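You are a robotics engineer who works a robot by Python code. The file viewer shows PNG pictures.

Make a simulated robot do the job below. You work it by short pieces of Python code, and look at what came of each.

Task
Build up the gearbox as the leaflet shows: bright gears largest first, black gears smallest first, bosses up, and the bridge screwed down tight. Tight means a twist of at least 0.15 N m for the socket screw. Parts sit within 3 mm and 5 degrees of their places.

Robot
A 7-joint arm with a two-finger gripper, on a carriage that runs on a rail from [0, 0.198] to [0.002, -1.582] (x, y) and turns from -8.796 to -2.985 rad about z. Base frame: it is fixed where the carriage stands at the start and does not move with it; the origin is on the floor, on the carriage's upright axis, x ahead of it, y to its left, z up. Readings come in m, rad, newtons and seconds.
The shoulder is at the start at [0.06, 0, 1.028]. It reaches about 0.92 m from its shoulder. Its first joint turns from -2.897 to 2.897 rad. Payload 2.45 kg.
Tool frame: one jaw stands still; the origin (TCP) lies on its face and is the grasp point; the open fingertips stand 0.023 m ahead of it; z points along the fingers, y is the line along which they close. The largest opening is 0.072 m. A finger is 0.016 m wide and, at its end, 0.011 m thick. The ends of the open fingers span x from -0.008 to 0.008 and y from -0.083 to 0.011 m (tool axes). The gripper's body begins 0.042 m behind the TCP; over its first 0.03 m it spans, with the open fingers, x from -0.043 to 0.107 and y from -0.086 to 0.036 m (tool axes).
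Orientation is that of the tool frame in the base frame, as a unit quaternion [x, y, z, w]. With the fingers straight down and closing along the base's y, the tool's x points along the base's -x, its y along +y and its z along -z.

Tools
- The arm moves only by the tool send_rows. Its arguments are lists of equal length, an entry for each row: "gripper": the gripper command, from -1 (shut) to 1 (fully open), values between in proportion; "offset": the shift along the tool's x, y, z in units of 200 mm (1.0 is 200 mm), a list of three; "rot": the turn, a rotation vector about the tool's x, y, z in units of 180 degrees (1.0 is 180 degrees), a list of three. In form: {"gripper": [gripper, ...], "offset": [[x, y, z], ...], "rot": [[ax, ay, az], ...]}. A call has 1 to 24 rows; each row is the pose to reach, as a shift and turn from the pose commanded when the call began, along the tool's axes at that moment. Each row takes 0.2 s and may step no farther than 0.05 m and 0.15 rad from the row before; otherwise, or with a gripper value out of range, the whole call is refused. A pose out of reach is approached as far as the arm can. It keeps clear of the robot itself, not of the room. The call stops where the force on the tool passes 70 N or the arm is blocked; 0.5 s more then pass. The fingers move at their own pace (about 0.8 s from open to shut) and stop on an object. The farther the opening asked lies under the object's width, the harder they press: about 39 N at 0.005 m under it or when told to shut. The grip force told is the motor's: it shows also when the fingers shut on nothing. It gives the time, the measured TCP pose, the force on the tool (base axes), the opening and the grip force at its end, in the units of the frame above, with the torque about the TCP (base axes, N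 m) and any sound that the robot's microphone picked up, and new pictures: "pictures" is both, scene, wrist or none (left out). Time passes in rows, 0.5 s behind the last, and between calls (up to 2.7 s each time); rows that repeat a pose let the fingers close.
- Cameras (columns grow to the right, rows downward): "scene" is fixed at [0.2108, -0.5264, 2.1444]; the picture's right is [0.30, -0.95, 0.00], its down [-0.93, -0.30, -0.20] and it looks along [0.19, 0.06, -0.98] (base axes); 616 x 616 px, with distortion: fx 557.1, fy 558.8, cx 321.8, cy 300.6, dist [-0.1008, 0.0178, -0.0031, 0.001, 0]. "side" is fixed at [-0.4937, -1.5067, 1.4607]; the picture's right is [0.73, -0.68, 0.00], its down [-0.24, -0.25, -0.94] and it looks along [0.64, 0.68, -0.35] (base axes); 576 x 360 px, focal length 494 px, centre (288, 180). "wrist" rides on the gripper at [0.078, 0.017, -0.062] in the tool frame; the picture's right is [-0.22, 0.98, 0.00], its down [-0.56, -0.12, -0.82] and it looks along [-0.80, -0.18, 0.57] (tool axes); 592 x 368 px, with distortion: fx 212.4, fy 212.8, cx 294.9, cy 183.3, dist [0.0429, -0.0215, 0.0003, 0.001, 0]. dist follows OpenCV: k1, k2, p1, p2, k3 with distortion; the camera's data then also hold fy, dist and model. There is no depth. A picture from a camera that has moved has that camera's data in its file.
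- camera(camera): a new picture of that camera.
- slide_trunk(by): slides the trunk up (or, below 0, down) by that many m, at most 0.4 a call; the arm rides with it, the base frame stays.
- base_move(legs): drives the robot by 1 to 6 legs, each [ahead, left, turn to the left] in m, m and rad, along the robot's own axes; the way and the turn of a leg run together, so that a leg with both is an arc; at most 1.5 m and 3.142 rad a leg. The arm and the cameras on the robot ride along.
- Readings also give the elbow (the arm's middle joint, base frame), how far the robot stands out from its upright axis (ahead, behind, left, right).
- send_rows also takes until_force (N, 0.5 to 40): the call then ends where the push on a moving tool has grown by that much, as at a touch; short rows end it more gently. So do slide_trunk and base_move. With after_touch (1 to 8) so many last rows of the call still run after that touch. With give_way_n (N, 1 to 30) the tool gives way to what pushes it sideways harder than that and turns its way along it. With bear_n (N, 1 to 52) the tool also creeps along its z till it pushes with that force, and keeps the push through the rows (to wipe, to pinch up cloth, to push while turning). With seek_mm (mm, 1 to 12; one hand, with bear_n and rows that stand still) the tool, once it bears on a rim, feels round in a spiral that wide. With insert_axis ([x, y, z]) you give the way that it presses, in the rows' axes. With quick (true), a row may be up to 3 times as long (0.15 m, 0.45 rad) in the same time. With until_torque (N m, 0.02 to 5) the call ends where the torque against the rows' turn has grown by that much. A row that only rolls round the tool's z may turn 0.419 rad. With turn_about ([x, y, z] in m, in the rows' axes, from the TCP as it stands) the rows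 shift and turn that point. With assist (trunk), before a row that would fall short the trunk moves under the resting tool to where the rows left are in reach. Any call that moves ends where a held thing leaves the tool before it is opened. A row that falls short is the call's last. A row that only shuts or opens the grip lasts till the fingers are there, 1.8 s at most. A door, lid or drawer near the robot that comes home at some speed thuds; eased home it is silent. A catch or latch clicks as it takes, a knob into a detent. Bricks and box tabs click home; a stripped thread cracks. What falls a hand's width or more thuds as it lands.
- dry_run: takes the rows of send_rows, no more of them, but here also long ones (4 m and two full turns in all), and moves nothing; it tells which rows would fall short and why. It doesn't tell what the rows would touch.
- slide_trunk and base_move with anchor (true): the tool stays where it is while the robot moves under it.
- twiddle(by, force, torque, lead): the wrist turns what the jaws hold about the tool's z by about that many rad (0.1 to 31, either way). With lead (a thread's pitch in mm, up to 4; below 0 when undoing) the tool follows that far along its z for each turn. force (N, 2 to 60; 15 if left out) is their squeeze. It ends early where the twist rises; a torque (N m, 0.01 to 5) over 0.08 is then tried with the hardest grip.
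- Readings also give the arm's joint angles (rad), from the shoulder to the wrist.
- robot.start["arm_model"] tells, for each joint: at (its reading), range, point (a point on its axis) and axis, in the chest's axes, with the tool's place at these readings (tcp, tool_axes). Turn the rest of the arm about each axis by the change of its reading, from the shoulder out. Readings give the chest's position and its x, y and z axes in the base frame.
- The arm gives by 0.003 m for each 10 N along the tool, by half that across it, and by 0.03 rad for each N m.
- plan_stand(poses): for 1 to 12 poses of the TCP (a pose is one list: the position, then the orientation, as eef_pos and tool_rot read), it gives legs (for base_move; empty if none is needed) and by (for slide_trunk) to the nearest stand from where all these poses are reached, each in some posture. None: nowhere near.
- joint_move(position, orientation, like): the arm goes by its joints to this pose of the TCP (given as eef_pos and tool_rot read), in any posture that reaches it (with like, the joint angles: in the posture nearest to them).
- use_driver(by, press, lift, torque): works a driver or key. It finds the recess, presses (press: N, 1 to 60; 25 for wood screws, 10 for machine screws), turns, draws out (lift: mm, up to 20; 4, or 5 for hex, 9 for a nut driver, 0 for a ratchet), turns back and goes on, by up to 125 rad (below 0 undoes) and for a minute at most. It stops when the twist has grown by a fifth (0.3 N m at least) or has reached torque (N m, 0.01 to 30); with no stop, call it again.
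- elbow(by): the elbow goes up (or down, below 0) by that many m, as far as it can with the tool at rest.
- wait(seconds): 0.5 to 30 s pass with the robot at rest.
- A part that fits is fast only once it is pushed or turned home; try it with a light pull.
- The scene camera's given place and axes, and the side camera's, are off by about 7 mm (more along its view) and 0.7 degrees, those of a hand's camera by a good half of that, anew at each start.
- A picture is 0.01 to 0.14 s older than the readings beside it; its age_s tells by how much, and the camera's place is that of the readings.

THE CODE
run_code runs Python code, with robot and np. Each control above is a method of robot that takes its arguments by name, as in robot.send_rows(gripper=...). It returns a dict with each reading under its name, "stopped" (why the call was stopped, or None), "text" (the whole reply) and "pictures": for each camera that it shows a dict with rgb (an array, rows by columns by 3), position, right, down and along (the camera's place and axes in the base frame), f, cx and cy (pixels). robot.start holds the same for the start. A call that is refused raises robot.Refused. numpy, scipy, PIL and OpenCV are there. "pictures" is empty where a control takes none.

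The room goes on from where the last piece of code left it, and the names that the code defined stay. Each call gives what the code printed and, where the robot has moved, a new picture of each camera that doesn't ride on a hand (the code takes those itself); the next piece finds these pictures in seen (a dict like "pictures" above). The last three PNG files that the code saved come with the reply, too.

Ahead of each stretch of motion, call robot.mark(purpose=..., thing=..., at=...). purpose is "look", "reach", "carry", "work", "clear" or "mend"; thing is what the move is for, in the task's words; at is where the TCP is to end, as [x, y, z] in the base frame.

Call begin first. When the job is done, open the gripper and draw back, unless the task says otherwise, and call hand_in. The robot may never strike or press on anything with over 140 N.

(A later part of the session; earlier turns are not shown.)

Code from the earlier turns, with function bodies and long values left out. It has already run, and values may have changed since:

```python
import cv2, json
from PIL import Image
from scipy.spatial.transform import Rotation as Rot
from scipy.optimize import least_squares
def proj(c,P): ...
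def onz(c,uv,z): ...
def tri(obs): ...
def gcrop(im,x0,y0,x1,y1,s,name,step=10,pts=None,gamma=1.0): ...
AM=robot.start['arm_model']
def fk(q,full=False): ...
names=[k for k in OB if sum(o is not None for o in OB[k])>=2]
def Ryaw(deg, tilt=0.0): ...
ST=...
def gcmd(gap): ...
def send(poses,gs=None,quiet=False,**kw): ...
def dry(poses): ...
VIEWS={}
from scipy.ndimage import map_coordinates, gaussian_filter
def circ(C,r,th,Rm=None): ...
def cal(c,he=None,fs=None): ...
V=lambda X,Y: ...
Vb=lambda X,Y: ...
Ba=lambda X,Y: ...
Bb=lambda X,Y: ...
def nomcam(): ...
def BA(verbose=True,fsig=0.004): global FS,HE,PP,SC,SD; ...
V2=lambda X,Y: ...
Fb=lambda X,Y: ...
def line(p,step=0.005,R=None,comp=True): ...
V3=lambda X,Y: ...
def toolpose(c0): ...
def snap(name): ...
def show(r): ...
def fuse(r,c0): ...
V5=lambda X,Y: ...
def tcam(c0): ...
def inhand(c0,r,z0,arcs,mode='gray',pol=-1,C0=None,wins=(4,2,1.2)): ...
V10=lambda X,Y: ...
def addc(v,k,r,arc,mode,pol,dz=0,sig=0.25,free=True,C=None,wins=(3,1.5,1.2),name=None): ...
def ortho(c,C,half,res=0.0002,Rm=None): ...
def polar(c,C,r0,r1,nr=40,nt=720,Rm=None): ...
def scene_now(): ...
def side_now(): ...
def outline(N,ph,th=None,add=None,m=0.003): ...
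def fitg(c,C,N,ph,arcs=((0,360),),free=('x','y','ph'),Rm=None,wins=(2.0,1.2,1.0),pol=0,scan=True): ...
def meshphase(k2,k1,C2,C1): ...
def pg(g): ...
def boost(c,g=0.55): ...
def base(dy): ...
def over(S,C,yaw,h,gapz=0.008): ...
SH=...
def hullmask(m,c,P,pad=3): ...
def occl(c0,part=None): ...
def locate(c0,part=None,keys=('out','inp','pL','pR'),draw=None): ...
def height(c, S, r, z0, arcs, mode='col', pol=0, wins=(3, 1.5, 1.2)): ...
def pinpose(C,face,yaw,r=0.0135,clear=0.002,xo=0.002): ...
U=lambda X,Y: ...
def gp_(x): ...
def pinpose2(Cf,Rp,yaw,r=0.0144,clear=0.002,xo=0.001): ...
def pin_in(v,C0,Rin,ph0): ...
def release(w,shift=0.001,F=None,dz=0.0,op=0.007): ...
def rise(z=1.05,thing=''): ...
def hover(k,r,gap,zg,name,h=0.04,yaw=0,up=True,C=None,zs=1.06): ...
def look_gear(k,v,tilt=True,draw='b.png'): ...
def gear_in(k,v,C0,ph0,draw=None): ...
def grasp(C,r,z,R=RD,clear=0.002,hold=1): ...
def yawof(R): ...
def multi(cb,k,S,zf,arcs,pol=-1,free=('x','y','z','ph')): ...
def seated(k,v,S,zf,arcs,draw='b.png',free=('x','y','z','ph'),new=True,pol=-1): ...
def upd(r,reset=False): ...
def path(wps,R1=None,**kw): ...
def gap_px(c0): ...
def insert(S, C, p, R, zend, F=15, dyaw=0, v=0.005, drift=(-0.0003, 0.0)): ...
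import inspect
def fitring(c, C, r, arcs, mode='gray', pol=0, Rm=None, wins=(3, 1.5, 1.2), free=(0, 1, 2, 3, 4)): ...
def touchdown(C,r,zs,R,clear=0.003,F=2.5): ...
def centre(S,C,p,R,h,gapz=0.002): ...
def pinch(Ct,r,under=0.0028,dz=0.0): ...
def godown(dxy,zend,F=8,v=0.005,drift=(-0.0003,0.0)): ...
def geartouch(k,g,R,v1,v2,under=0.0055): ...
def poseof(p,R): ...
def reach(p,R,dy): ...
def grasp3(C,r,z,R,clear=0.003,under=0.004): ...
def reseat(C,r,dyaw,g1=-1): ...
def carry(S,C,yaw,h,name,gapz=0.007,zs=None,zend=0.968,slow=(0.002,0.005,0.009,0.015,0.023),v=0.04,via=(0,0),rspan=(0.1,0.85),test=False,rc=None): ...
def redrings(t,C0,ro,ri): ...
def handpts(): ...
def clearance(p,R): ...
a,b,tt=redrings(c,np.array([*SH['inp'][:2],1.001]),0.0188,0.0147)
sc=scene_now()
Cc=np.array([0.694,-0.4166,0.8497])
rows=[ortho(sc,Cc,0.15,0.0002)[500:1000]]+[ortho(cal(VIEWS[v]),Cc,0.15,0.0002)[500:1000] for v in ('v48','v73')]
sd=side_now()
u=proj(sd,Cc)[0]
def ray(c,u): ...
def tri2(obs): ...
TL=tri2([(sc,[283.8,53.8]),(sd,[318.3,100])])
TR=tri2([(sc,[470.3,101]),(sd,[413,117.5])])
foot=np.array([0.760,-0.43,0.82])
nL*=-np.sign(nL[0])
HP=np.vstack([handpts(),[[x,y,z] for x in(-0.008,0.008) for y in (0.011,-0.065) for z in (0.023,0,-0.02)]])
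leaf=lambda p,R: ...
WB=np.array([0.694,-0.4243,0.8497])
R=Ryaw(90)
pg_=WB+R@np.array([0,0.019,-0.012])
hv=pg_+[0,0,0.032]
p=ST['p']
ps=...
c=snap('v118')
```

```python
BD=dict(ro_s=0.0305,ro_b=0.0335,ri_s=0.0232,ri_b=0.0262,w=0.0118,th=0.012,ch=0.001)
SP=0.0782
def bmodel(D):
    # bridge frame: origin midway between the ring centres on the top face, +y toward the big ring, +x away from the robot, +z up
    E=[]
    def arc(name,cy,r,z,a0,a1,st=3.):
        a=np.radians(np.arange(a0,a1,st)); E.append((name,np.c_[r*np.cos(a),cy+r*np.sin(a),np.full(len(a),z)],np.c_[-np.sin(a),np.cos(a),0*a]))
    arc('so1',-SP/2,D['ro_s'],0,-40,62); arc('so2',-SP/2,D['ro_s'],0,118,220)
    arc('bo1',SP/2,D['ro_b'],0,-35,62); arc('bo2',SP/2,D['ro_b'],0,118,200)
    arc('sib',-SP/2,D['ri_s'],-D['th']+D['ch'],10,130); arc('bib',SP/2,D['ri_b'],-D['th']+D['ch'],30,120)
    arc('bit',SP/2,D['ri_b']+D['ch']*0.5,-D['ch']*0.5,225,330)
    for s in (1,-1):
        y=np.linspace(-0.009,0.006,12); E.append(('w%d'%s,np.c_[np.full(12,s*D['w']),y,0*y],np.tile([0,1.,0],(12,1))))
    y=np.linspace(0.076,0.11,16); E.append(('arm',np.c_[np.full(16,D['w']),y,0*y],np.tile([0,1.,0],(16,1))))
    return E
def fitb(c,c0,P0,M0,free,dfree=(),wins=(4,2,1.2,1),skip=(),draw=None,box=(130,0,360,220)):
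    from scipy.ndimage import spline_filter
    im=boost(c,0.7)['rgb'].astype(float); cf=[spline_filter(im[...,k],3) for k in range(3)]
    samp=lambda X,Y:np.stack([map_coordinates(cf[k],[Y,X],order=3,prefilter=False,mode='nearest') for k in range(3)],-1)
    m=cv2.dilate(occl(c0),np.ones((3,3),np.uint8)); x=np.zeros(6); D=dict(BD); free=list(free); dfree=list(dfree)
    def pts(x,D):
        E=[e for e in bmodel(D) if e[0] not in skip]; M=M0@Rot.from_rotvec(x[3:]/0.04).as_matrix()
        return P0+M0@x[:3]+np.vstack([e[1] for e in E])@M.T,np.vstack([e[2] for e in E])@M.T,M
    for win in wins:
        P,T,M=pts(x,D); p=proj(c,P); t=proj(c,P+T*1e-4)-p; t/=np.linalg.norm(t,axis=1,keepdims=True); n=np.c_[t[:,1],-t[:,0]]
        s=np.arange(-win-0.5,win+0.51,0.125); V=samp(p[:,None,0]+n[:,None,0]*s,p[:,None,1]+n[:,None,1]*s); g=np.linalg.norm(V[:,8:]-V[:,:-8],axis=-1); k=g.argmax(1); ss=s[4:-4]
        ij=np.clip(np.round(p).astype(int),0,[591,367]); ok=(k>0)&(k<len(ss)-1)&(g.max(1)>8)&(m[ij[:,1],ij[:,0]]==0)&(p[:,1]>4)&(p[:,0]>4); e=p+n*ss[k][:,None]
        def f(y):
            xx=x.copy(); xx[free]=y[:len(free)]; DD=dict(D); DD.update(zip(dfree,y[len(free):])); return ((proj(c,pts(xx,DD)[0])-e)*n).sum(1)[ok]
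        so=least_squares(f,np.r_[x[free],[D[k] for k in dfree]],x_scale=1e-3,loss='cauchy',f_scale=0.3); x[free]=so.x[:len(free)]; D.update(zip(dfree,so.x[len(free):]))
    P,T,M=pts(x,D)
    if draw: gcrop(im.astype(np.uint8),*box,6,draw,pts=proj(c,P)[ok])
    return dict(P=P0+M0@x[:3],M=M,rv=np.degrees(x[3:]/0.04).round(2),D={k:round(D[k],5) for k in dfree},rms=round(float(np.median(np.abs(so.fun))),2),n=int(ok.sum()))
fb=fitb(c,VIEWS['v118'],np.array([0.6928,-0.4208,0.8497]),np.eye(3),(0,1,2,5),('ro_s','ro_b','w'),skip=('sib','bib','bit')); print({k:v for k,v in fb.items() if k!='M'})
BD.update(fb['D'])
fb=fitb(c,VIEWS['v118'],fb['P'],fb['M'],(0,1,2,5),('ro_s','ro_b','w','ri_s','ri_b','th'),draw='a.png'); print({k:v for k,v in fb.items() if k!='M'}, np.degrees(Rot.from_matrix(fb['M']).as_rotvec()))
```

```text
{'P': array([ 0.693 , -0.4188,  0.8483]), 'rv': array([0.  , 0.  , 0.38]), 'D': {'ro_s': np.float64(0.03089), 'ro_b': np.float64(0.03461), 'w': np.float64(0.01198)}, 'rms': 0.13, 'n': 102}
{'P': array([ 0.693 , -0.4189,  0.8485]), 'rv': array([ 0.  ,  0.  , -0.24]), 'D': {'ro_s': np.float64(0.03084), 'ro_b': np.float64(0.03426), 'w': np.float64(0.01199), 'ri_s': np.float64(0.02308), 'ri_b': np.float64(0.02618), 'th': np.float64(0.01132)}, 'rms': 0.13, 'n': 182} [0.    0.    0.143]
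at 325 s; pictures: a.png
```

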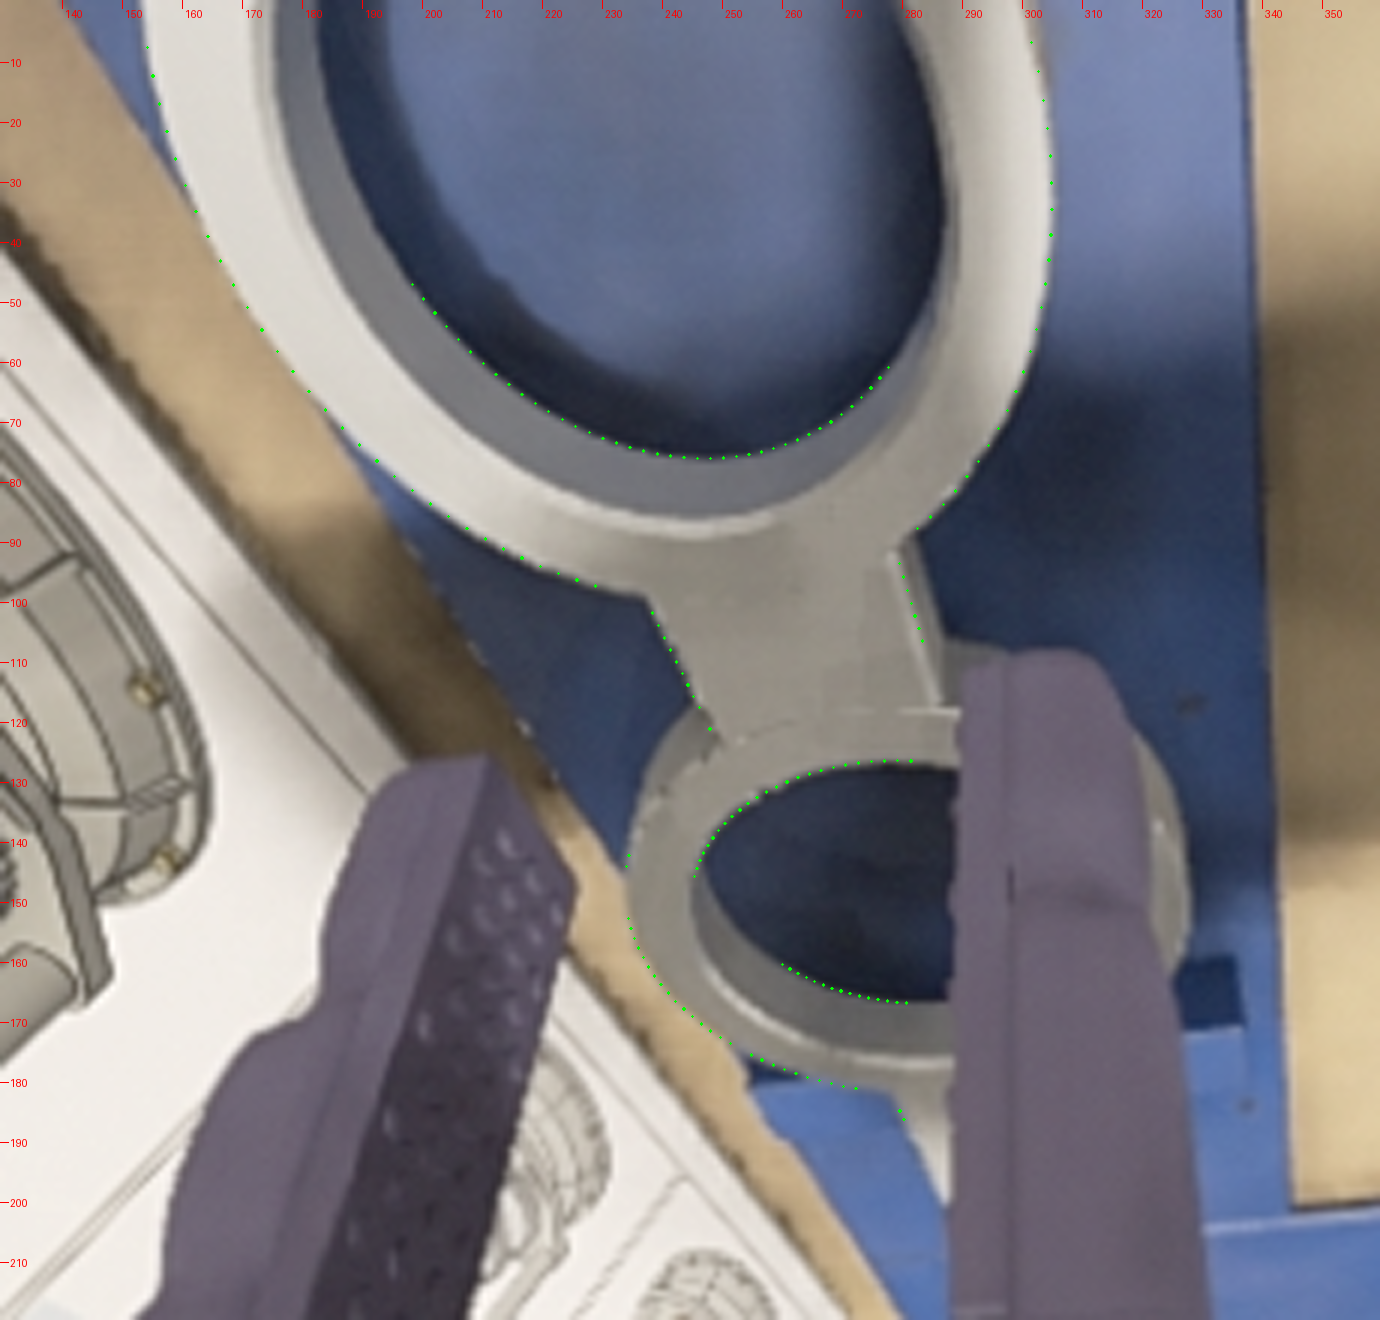

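```python
BD.update(fb['D']); BD['ro_b']=0.034
ST['ep']=ST['p']-ST['cp']; R=Ryaw(90.05)
p=np.array([0.693-0.018,-0.4213,0.849+0.0115])
ps=path([p+[0,0,0.018],p],R,rc=0.008,acc=0.005,vend=0.004,v=0.012,rspan=(0,0.6))
r=send(ps); assert not r['stopped']
c=snap('v119')
fb=fitb(c,VIEWS['v119'],fb['P'],fb['M'],(0,1,2,5),draw='a.png',box=(100,0,380,240)); print({k:v for k,v in fb.items() if k!='M'}, np.degrees(Rot.from_matrix(fb['M']).as_rotvec()))
Wt=ST['R'].T@(fb['P']+fb['M']@[0,-0.0017,0]-ST['p']); print('web centre in tool',Wt)
Image.fromarray(cv2.resize(c['rgb'],None,fx=2.5,fy=2.5,interpolation=cv2.INTER_CUBIC)).save('b.png')
```

```text
t 326.2 p [ 0.6747 -0.4236  0.8606] err [-6.5 -8.2  2.9] rv [-0.11 -0.08 90.05] F [0.2, 0.8, 0.4] T [0.03, -0.01, 0.01] gap 0.038 gf 0.1 q [0.147, 0.965, 0.302, 1.384, -0.597, 0.979, -1.569]
{'P': array([ 0.6928, -0.4198,  0.8506]), 'rv': array([ 0. ,  0. , -0.1]), 'D': {}, 'rms': 0.13, 'n': 154} [0.     0.     0.0388]
web centre in tool [-0.0021 -0.0182  0.01  ]
at 326 s; pictures: scene, side, a.png, b.png
```

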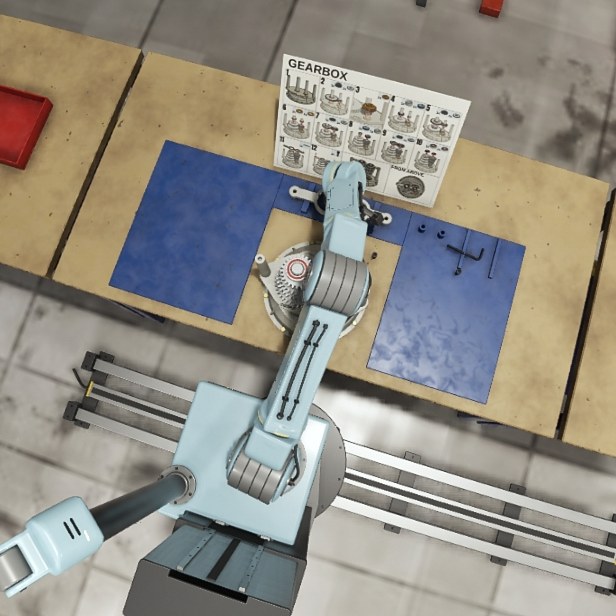

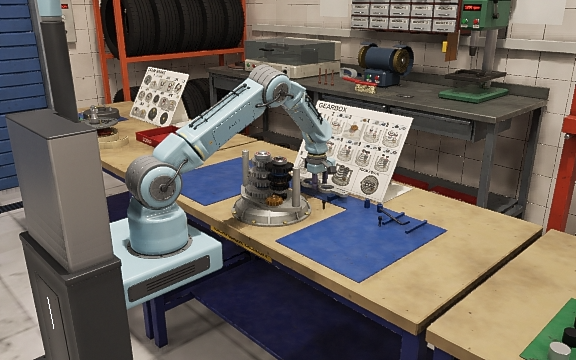

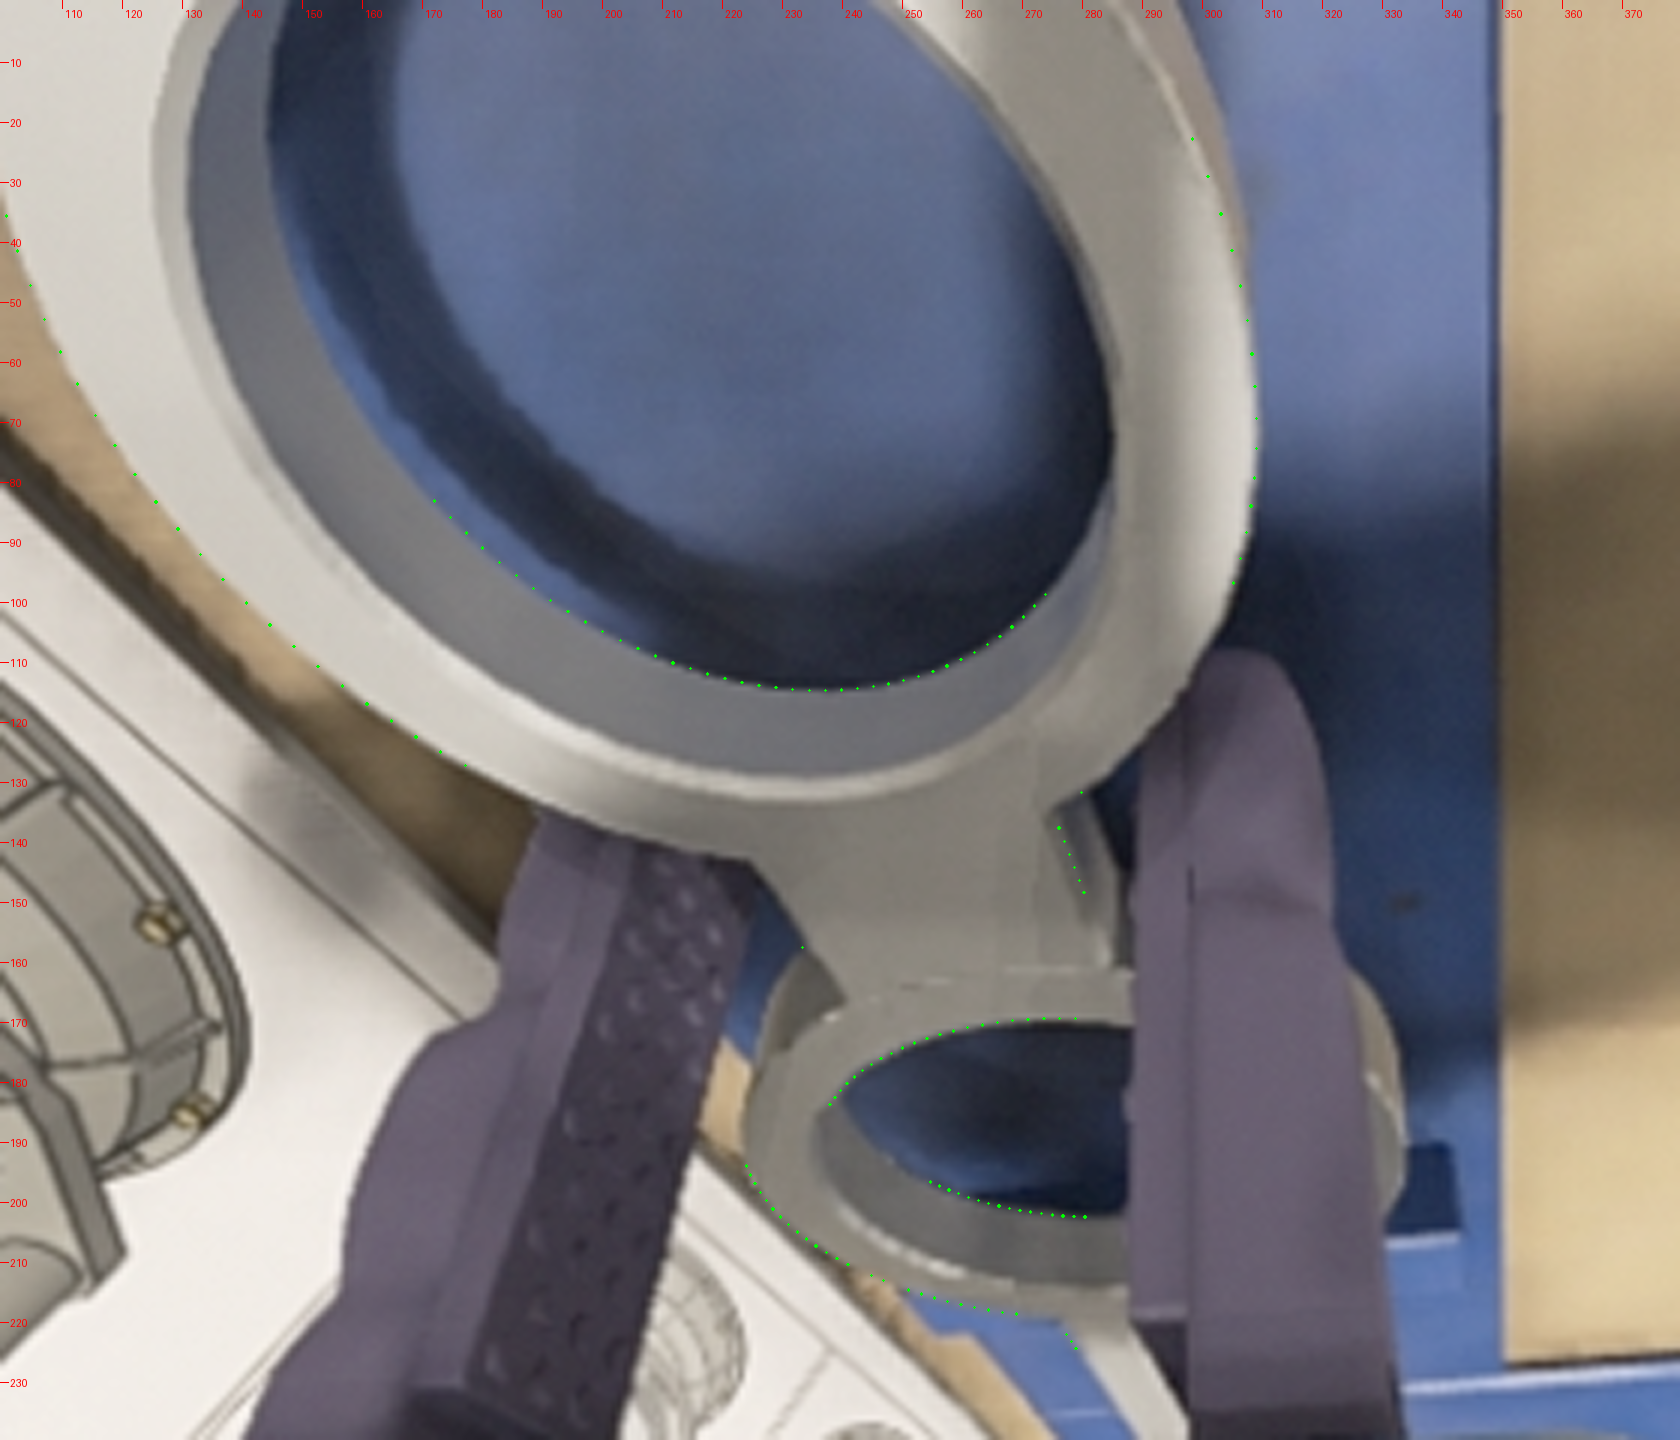

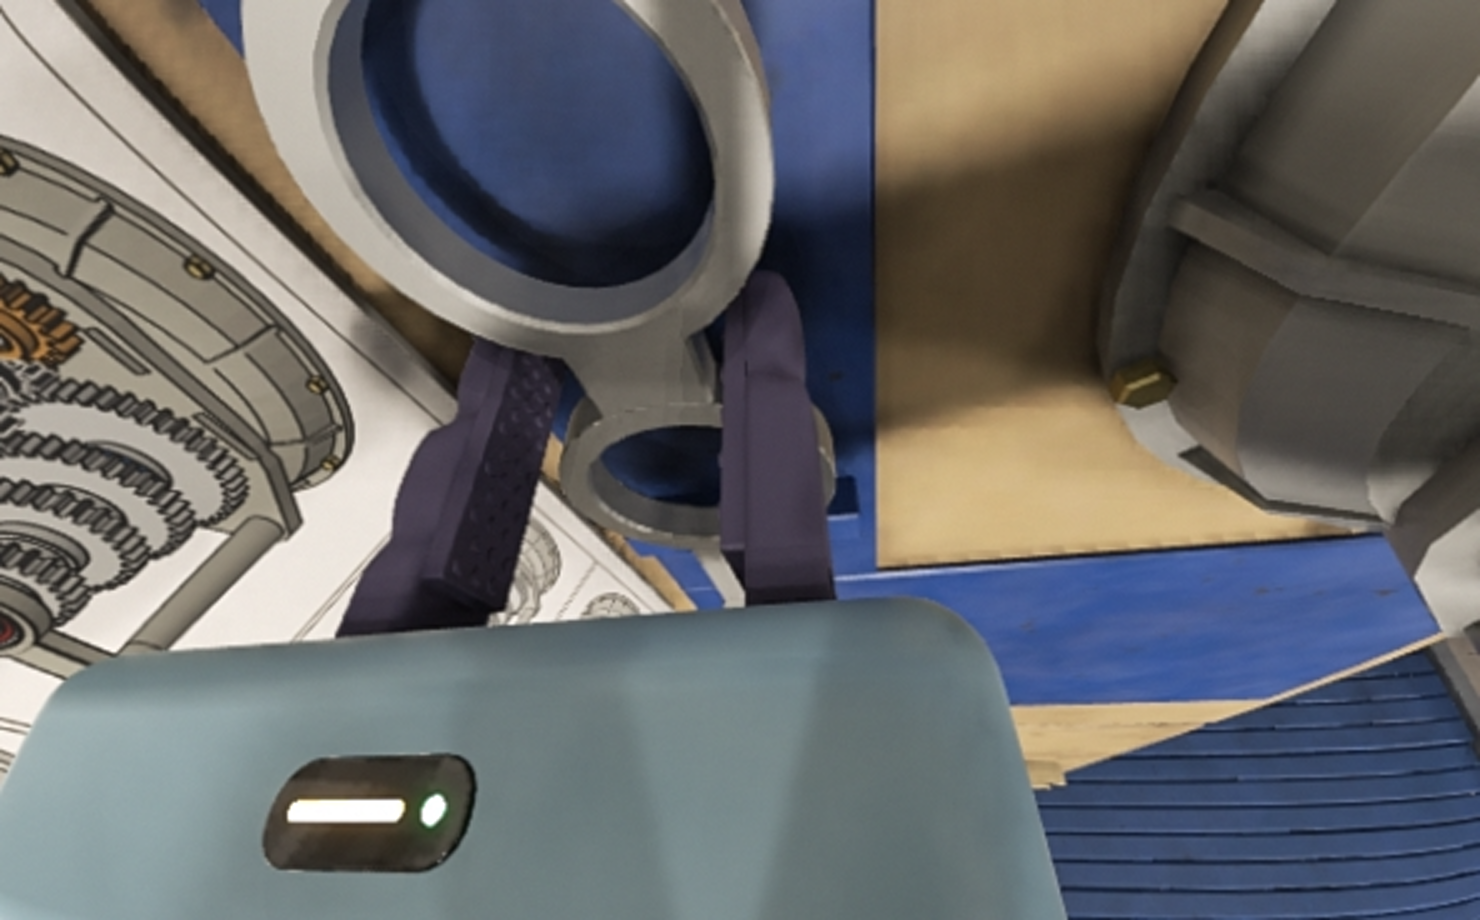

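```python
R0=ST['cR']; q=ST['cp']+R0@np.array([Wt[0],Wt[1]+0.0122,-0.001]); q0=ST['cp']+R0@np.array([Wt[0],(Wt[1]+0.0122)*0.5,-0.001])
r=send([(q0,R0)]+[(q,R0)]*5,[gcmd(0.034),gcmd(0.031),gcmd(0.031),-1,-1,-1])
c=snap('v120'); t=tcam(VIEWS['v120'])
MB0=Ryaw(90).T
fh=fitb(t,VIEWS['v120'],np.array([-0.0017,-0.012,0.011]),MB0,(0,1,2,5),draw='a.png',box=(100,0,380,240)); print({k:v for k,v in fh.items() if k!='M'})
f6=fitb(t,VIEWS['v120'],fh['P'],MB0,(0,1,2,3,4,5)); print({k:v for k,v in f6.items() if k!='M'})
t9=tcam(VIEWS['v119']); f9=fitb(t9,VIEWS['v119'],Wt+[-0.0017,0,0],MB0,(0,1,2,3,4,5)); print('before',{k:v for k,v in f9.items() if k!='M'})
```

```text
Traceback (most recent call last):
  File "code69", line 5, in upd
    _upd(r,reset)
    ~~~~^^^^^^^^^
  File "code33", line 4, in upd
    c0=robot.camera(camera='wrist')['pictures']['wrist']; c1=fuse(r,c0)
                                                             ~~~~^^^^^^
  File "code18", line 3, in fuse
    pc,Rc=toolpose(c0); P,Rf=fk(np.array(r['joint angles'])); Ch=np.array(r['chest axes']).T
                             ~~^^^^^^^^^^^^^^^^^^^^^^^^^^^^^
  File "code4", line 12, in fk
    Ri=Rot.from_rotvec(AX[i]*(q[i]-q0[i])).as_matrix()
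                                   ~~^^^
IndexError: index 3 is out of bounds for axis 0 with size 3
at 328 s; pictures: scene, side
```

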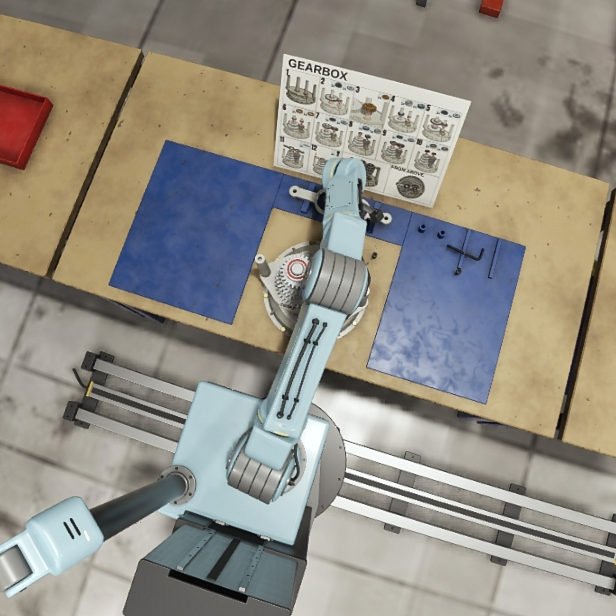

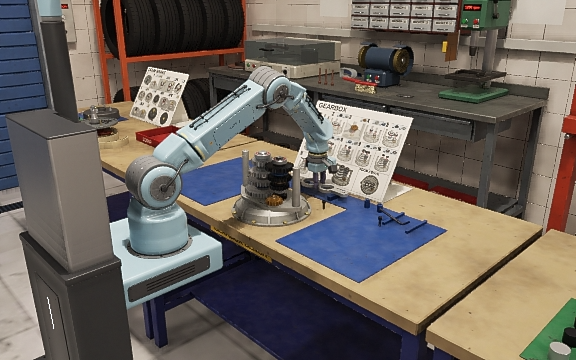

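```python
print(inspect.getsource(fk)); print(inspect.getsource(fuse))
am=robot.start['arm_model']; print(type(am), am if not isinstance(am,dict) else {k:(v if k!='joints' else v[0]) for k,v in am.items()})
rr=robot.camera(camera='wrist'); print([k for k in rr]); print(rr['text'][:600])
import types
used=set()
for n,fn in list(globals().items()):
    if isinstance(fn,types.FunctionType) and fn.__globals__ is globals():
        def names(co):
            s=set(co.co_names)
            for k in co.co_consts:
                if isinstance(k,types.CodeType): s|=names(k)
            return s
        used|={k for k in names(fn.__code__) if k in globals() and not isinstance(globals()[k],(types.FunctionType,types.ModuleType,type))}
print(sorted(used))
```

```text
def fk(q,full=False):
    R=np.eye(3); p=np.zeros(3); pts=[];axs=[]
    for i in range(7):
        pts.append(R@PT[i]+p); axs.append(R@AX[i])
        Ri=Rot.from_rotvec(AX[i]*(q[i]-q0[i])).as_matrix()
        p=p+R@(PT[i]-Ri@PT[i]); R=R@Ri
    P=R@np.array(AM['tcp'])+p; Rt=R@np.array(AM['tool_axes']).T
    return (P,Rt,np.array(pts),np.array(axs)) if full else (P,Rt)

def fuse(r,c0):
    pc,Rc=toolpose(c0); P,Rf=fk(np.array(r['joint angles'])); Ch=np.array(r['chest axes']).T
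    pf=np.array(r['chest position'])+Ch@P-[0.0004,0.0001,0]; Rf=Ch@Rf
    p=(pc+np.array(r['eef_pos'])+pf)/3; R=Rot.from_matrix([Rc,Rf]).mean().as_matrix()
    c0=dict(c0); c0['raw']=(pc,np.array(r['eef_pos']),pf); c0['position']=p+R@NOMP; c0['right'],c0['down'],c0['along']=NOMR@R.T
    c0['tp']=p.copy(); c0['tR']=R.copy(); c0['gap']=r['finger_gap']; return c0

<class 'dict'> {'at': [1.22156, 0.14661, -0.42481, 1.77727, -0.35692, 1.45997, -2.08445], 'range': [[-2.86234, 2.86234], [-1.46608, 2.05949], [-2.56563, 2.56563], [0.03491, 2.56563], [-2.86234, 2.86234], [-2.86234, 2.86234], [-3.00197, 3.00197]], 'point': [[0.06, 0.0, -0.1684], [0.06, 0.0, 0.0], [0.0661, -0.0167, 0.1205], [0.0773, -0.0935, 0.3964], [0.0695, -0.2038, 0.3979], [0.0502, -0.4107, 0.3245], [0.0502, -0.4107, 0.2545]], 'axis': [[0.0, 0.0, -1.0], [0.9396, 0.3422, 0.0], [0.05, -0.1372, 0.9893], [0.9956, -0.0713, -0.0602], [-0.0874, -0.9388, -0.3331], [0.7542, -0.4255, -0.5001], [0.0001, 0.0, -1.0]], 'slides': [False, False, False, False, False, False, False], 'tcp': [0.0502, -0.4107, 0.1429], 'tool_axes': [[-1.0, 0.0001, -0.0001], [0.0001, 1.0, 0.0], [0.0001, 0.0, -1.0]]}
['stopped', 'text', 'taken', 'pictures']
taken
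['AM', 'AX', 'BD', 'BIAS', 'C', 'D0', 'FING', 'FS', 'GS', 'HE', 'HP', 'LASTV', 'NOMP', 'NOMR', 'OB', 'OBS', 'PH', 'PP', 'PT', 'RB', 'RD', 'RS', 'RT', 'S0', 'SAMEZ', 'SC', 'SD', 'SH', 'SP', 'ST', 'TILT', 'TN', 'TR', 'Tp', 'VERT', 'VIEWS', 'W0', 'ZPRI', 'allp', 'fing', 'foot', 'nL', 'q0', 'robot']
at 328 s; pictures: none, as the robot has not moved
```

```python
q0=np.array(AM['at'])
for n,fn in list(globals().items()):
    if isinstance(fn,types.FunctionType) and fn.__globals__ is globals() and ({'TR','C'}&names(fn.__code__)): print(n,{'TR','C'}&names(fn.__code__))
r=robot.wait(seconds=0.5); upd(r); show(r)
c=snap('v120'); t=tcam(VIEWS['v120'])
MB0=Ryaw(90).T
fh=fitb(t,VIEWS['v120'],np.array([-0.0017,-0.012,0.011]),MB0,(0,1,2,5),draw='a.png',box=(100,0,380,240)); print({k:v for k,v in fh.items() if k!='M'})
f6=fitb(t,VIEWS['v120'],fh['P'],MB0,(0,1,2,3,4,5)); print({k:v for k,v in f6.items() if k!='M'})
t9=tcam(VIEWS['v119']); f9=fitb(t9,VIEWS['v119'],Wt+[-0.0017,0,0],MB0,(0,1,2,3,4,5)); print('before',{k:v for k,v in f9.items() if k!='M'})
```

```text
res {'C', 'TR'}
t 328.3 p [ 0.6812 -0.421   0.8611] err [-5.9 -7.7  2.4] rv [-0.08 -0.02 90.03] F [0.58, 0.35, 0.5] T [0.0, -0.03, 0.0] gap 0.0231 gf 39.0 q [0.138, 0.979, 0.302, 1.346, -0.602, 1.012, -1.583]
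{'P': array([-0.0017, -0.0123,  0.0112]), 'rv': array([ 0.,  0., -0.]), 'D': {}, 'rms': 0.15, 'n': 134}
{'P': array([-0.0018, -0.0123,  0.0112]), 'rv': array([ 0.19, -0.34,  0.05]), 'D': {}, 'rms': 0.12, 'n': 133}
before {'P': array([-0.0038, -0.0181,  0.0101]), 'rv': array([ 0.03, -0.19,  0.03]), 'D': {}, 'rms': 0.14, 'n': 157}
at 328 s; pictures: scene, side, a.png
```

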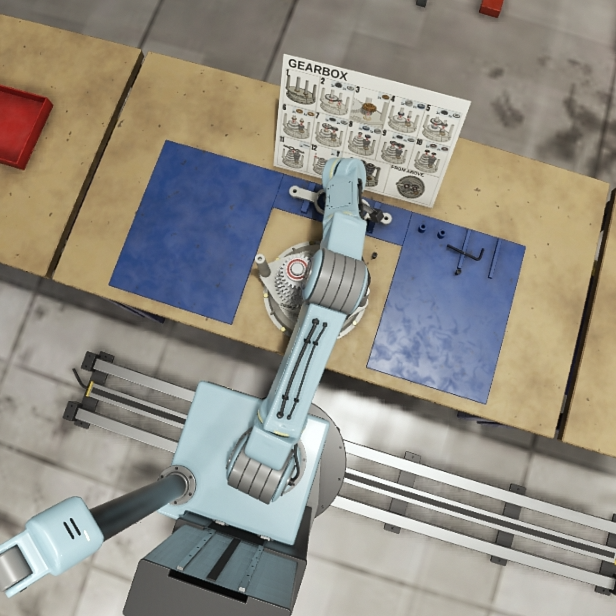

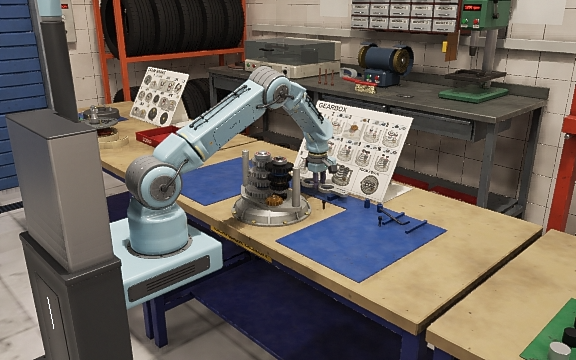

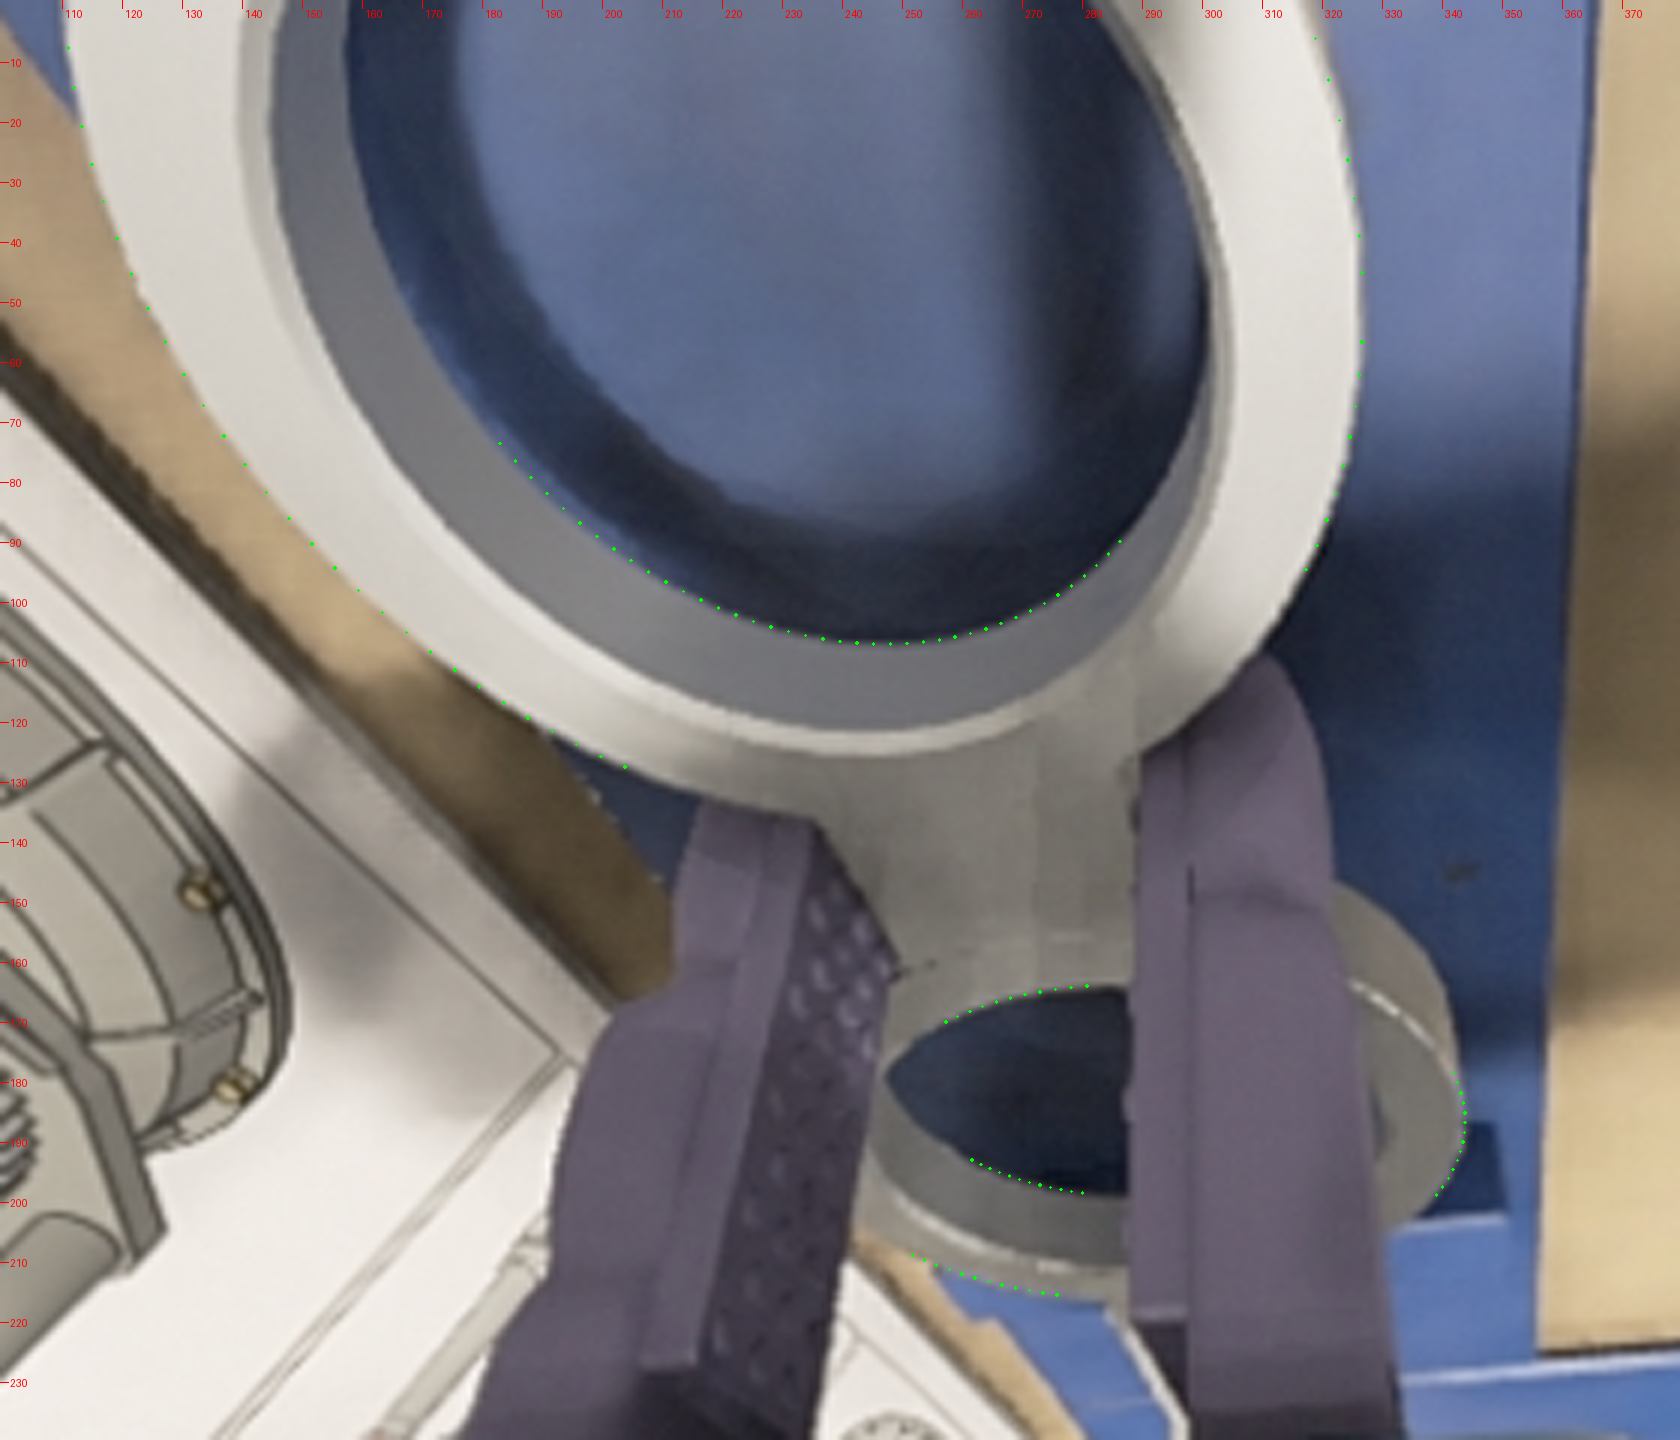

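```python
CBr=fh['P'].copy(); MID=np.array([0.4715,-0.4228,1.0012])
ST['ep']=np.array([-0.0085,-0.0055,0.0012])
r=carry(MID,CBr,90,0.0113,'bridge',gapz=0.005,zs=1.048,zend=1.0127,v=0.038); assert not r['stopped']
c=snap('v121'); t=tcam(VIEWS['v121'])
f6=fitb(t,VIEWS['v121'],CBr,MB0,(0,1,2,3,4,5),skip=('sib','bib','bit')); print({k:v for k,v in f6.items() if k!='M'})
Image.fromarray(cv2.resize(boost(c,0.8)['rgb'],None,fx=2.5,fy=2.5,interpolation=cv2.INTER_CUBIC)).save('b.png')
th=np.linspace(0,6.28,60)
gcrop(boost(c,0.7)['rgb'],100,0,380,240,6,'a.png',pts=np.vstack([proj(c,circ([*SH['inp'][:2],1.0012],0.0188,th)),proj(c,circ([*SH['out'][:2],1.0012],0.0218,th)),proj(c,circ(SH['inp'],0.0086,th)),proj(c,circ(SH['out'],0.0116,th))]))
```

```text
19 rows; every row is in reach
t 332.4 p [ 0.4611 -0.4221  1.0273] err [-6.5 -3.1 -0.2] rv [ 0.02  0.12 90.  ] F [0.5, -0.1, -1.3] T [-0.02, 0.0, 0.04] gap 0.0231 gf 39.2 q [0.286, 0.286, 0.391, 2.086, -0.4, 0.932, -1.613]
{'P': array([-0.0017, -0.0126,  0.0111]), 'rv': array([ 0.02,  0.24, -0.43]), 'D': {}, 'rms': 0.13, 'n': 73}
at 332 s; pictures: scene, side, b.png, a.png
```

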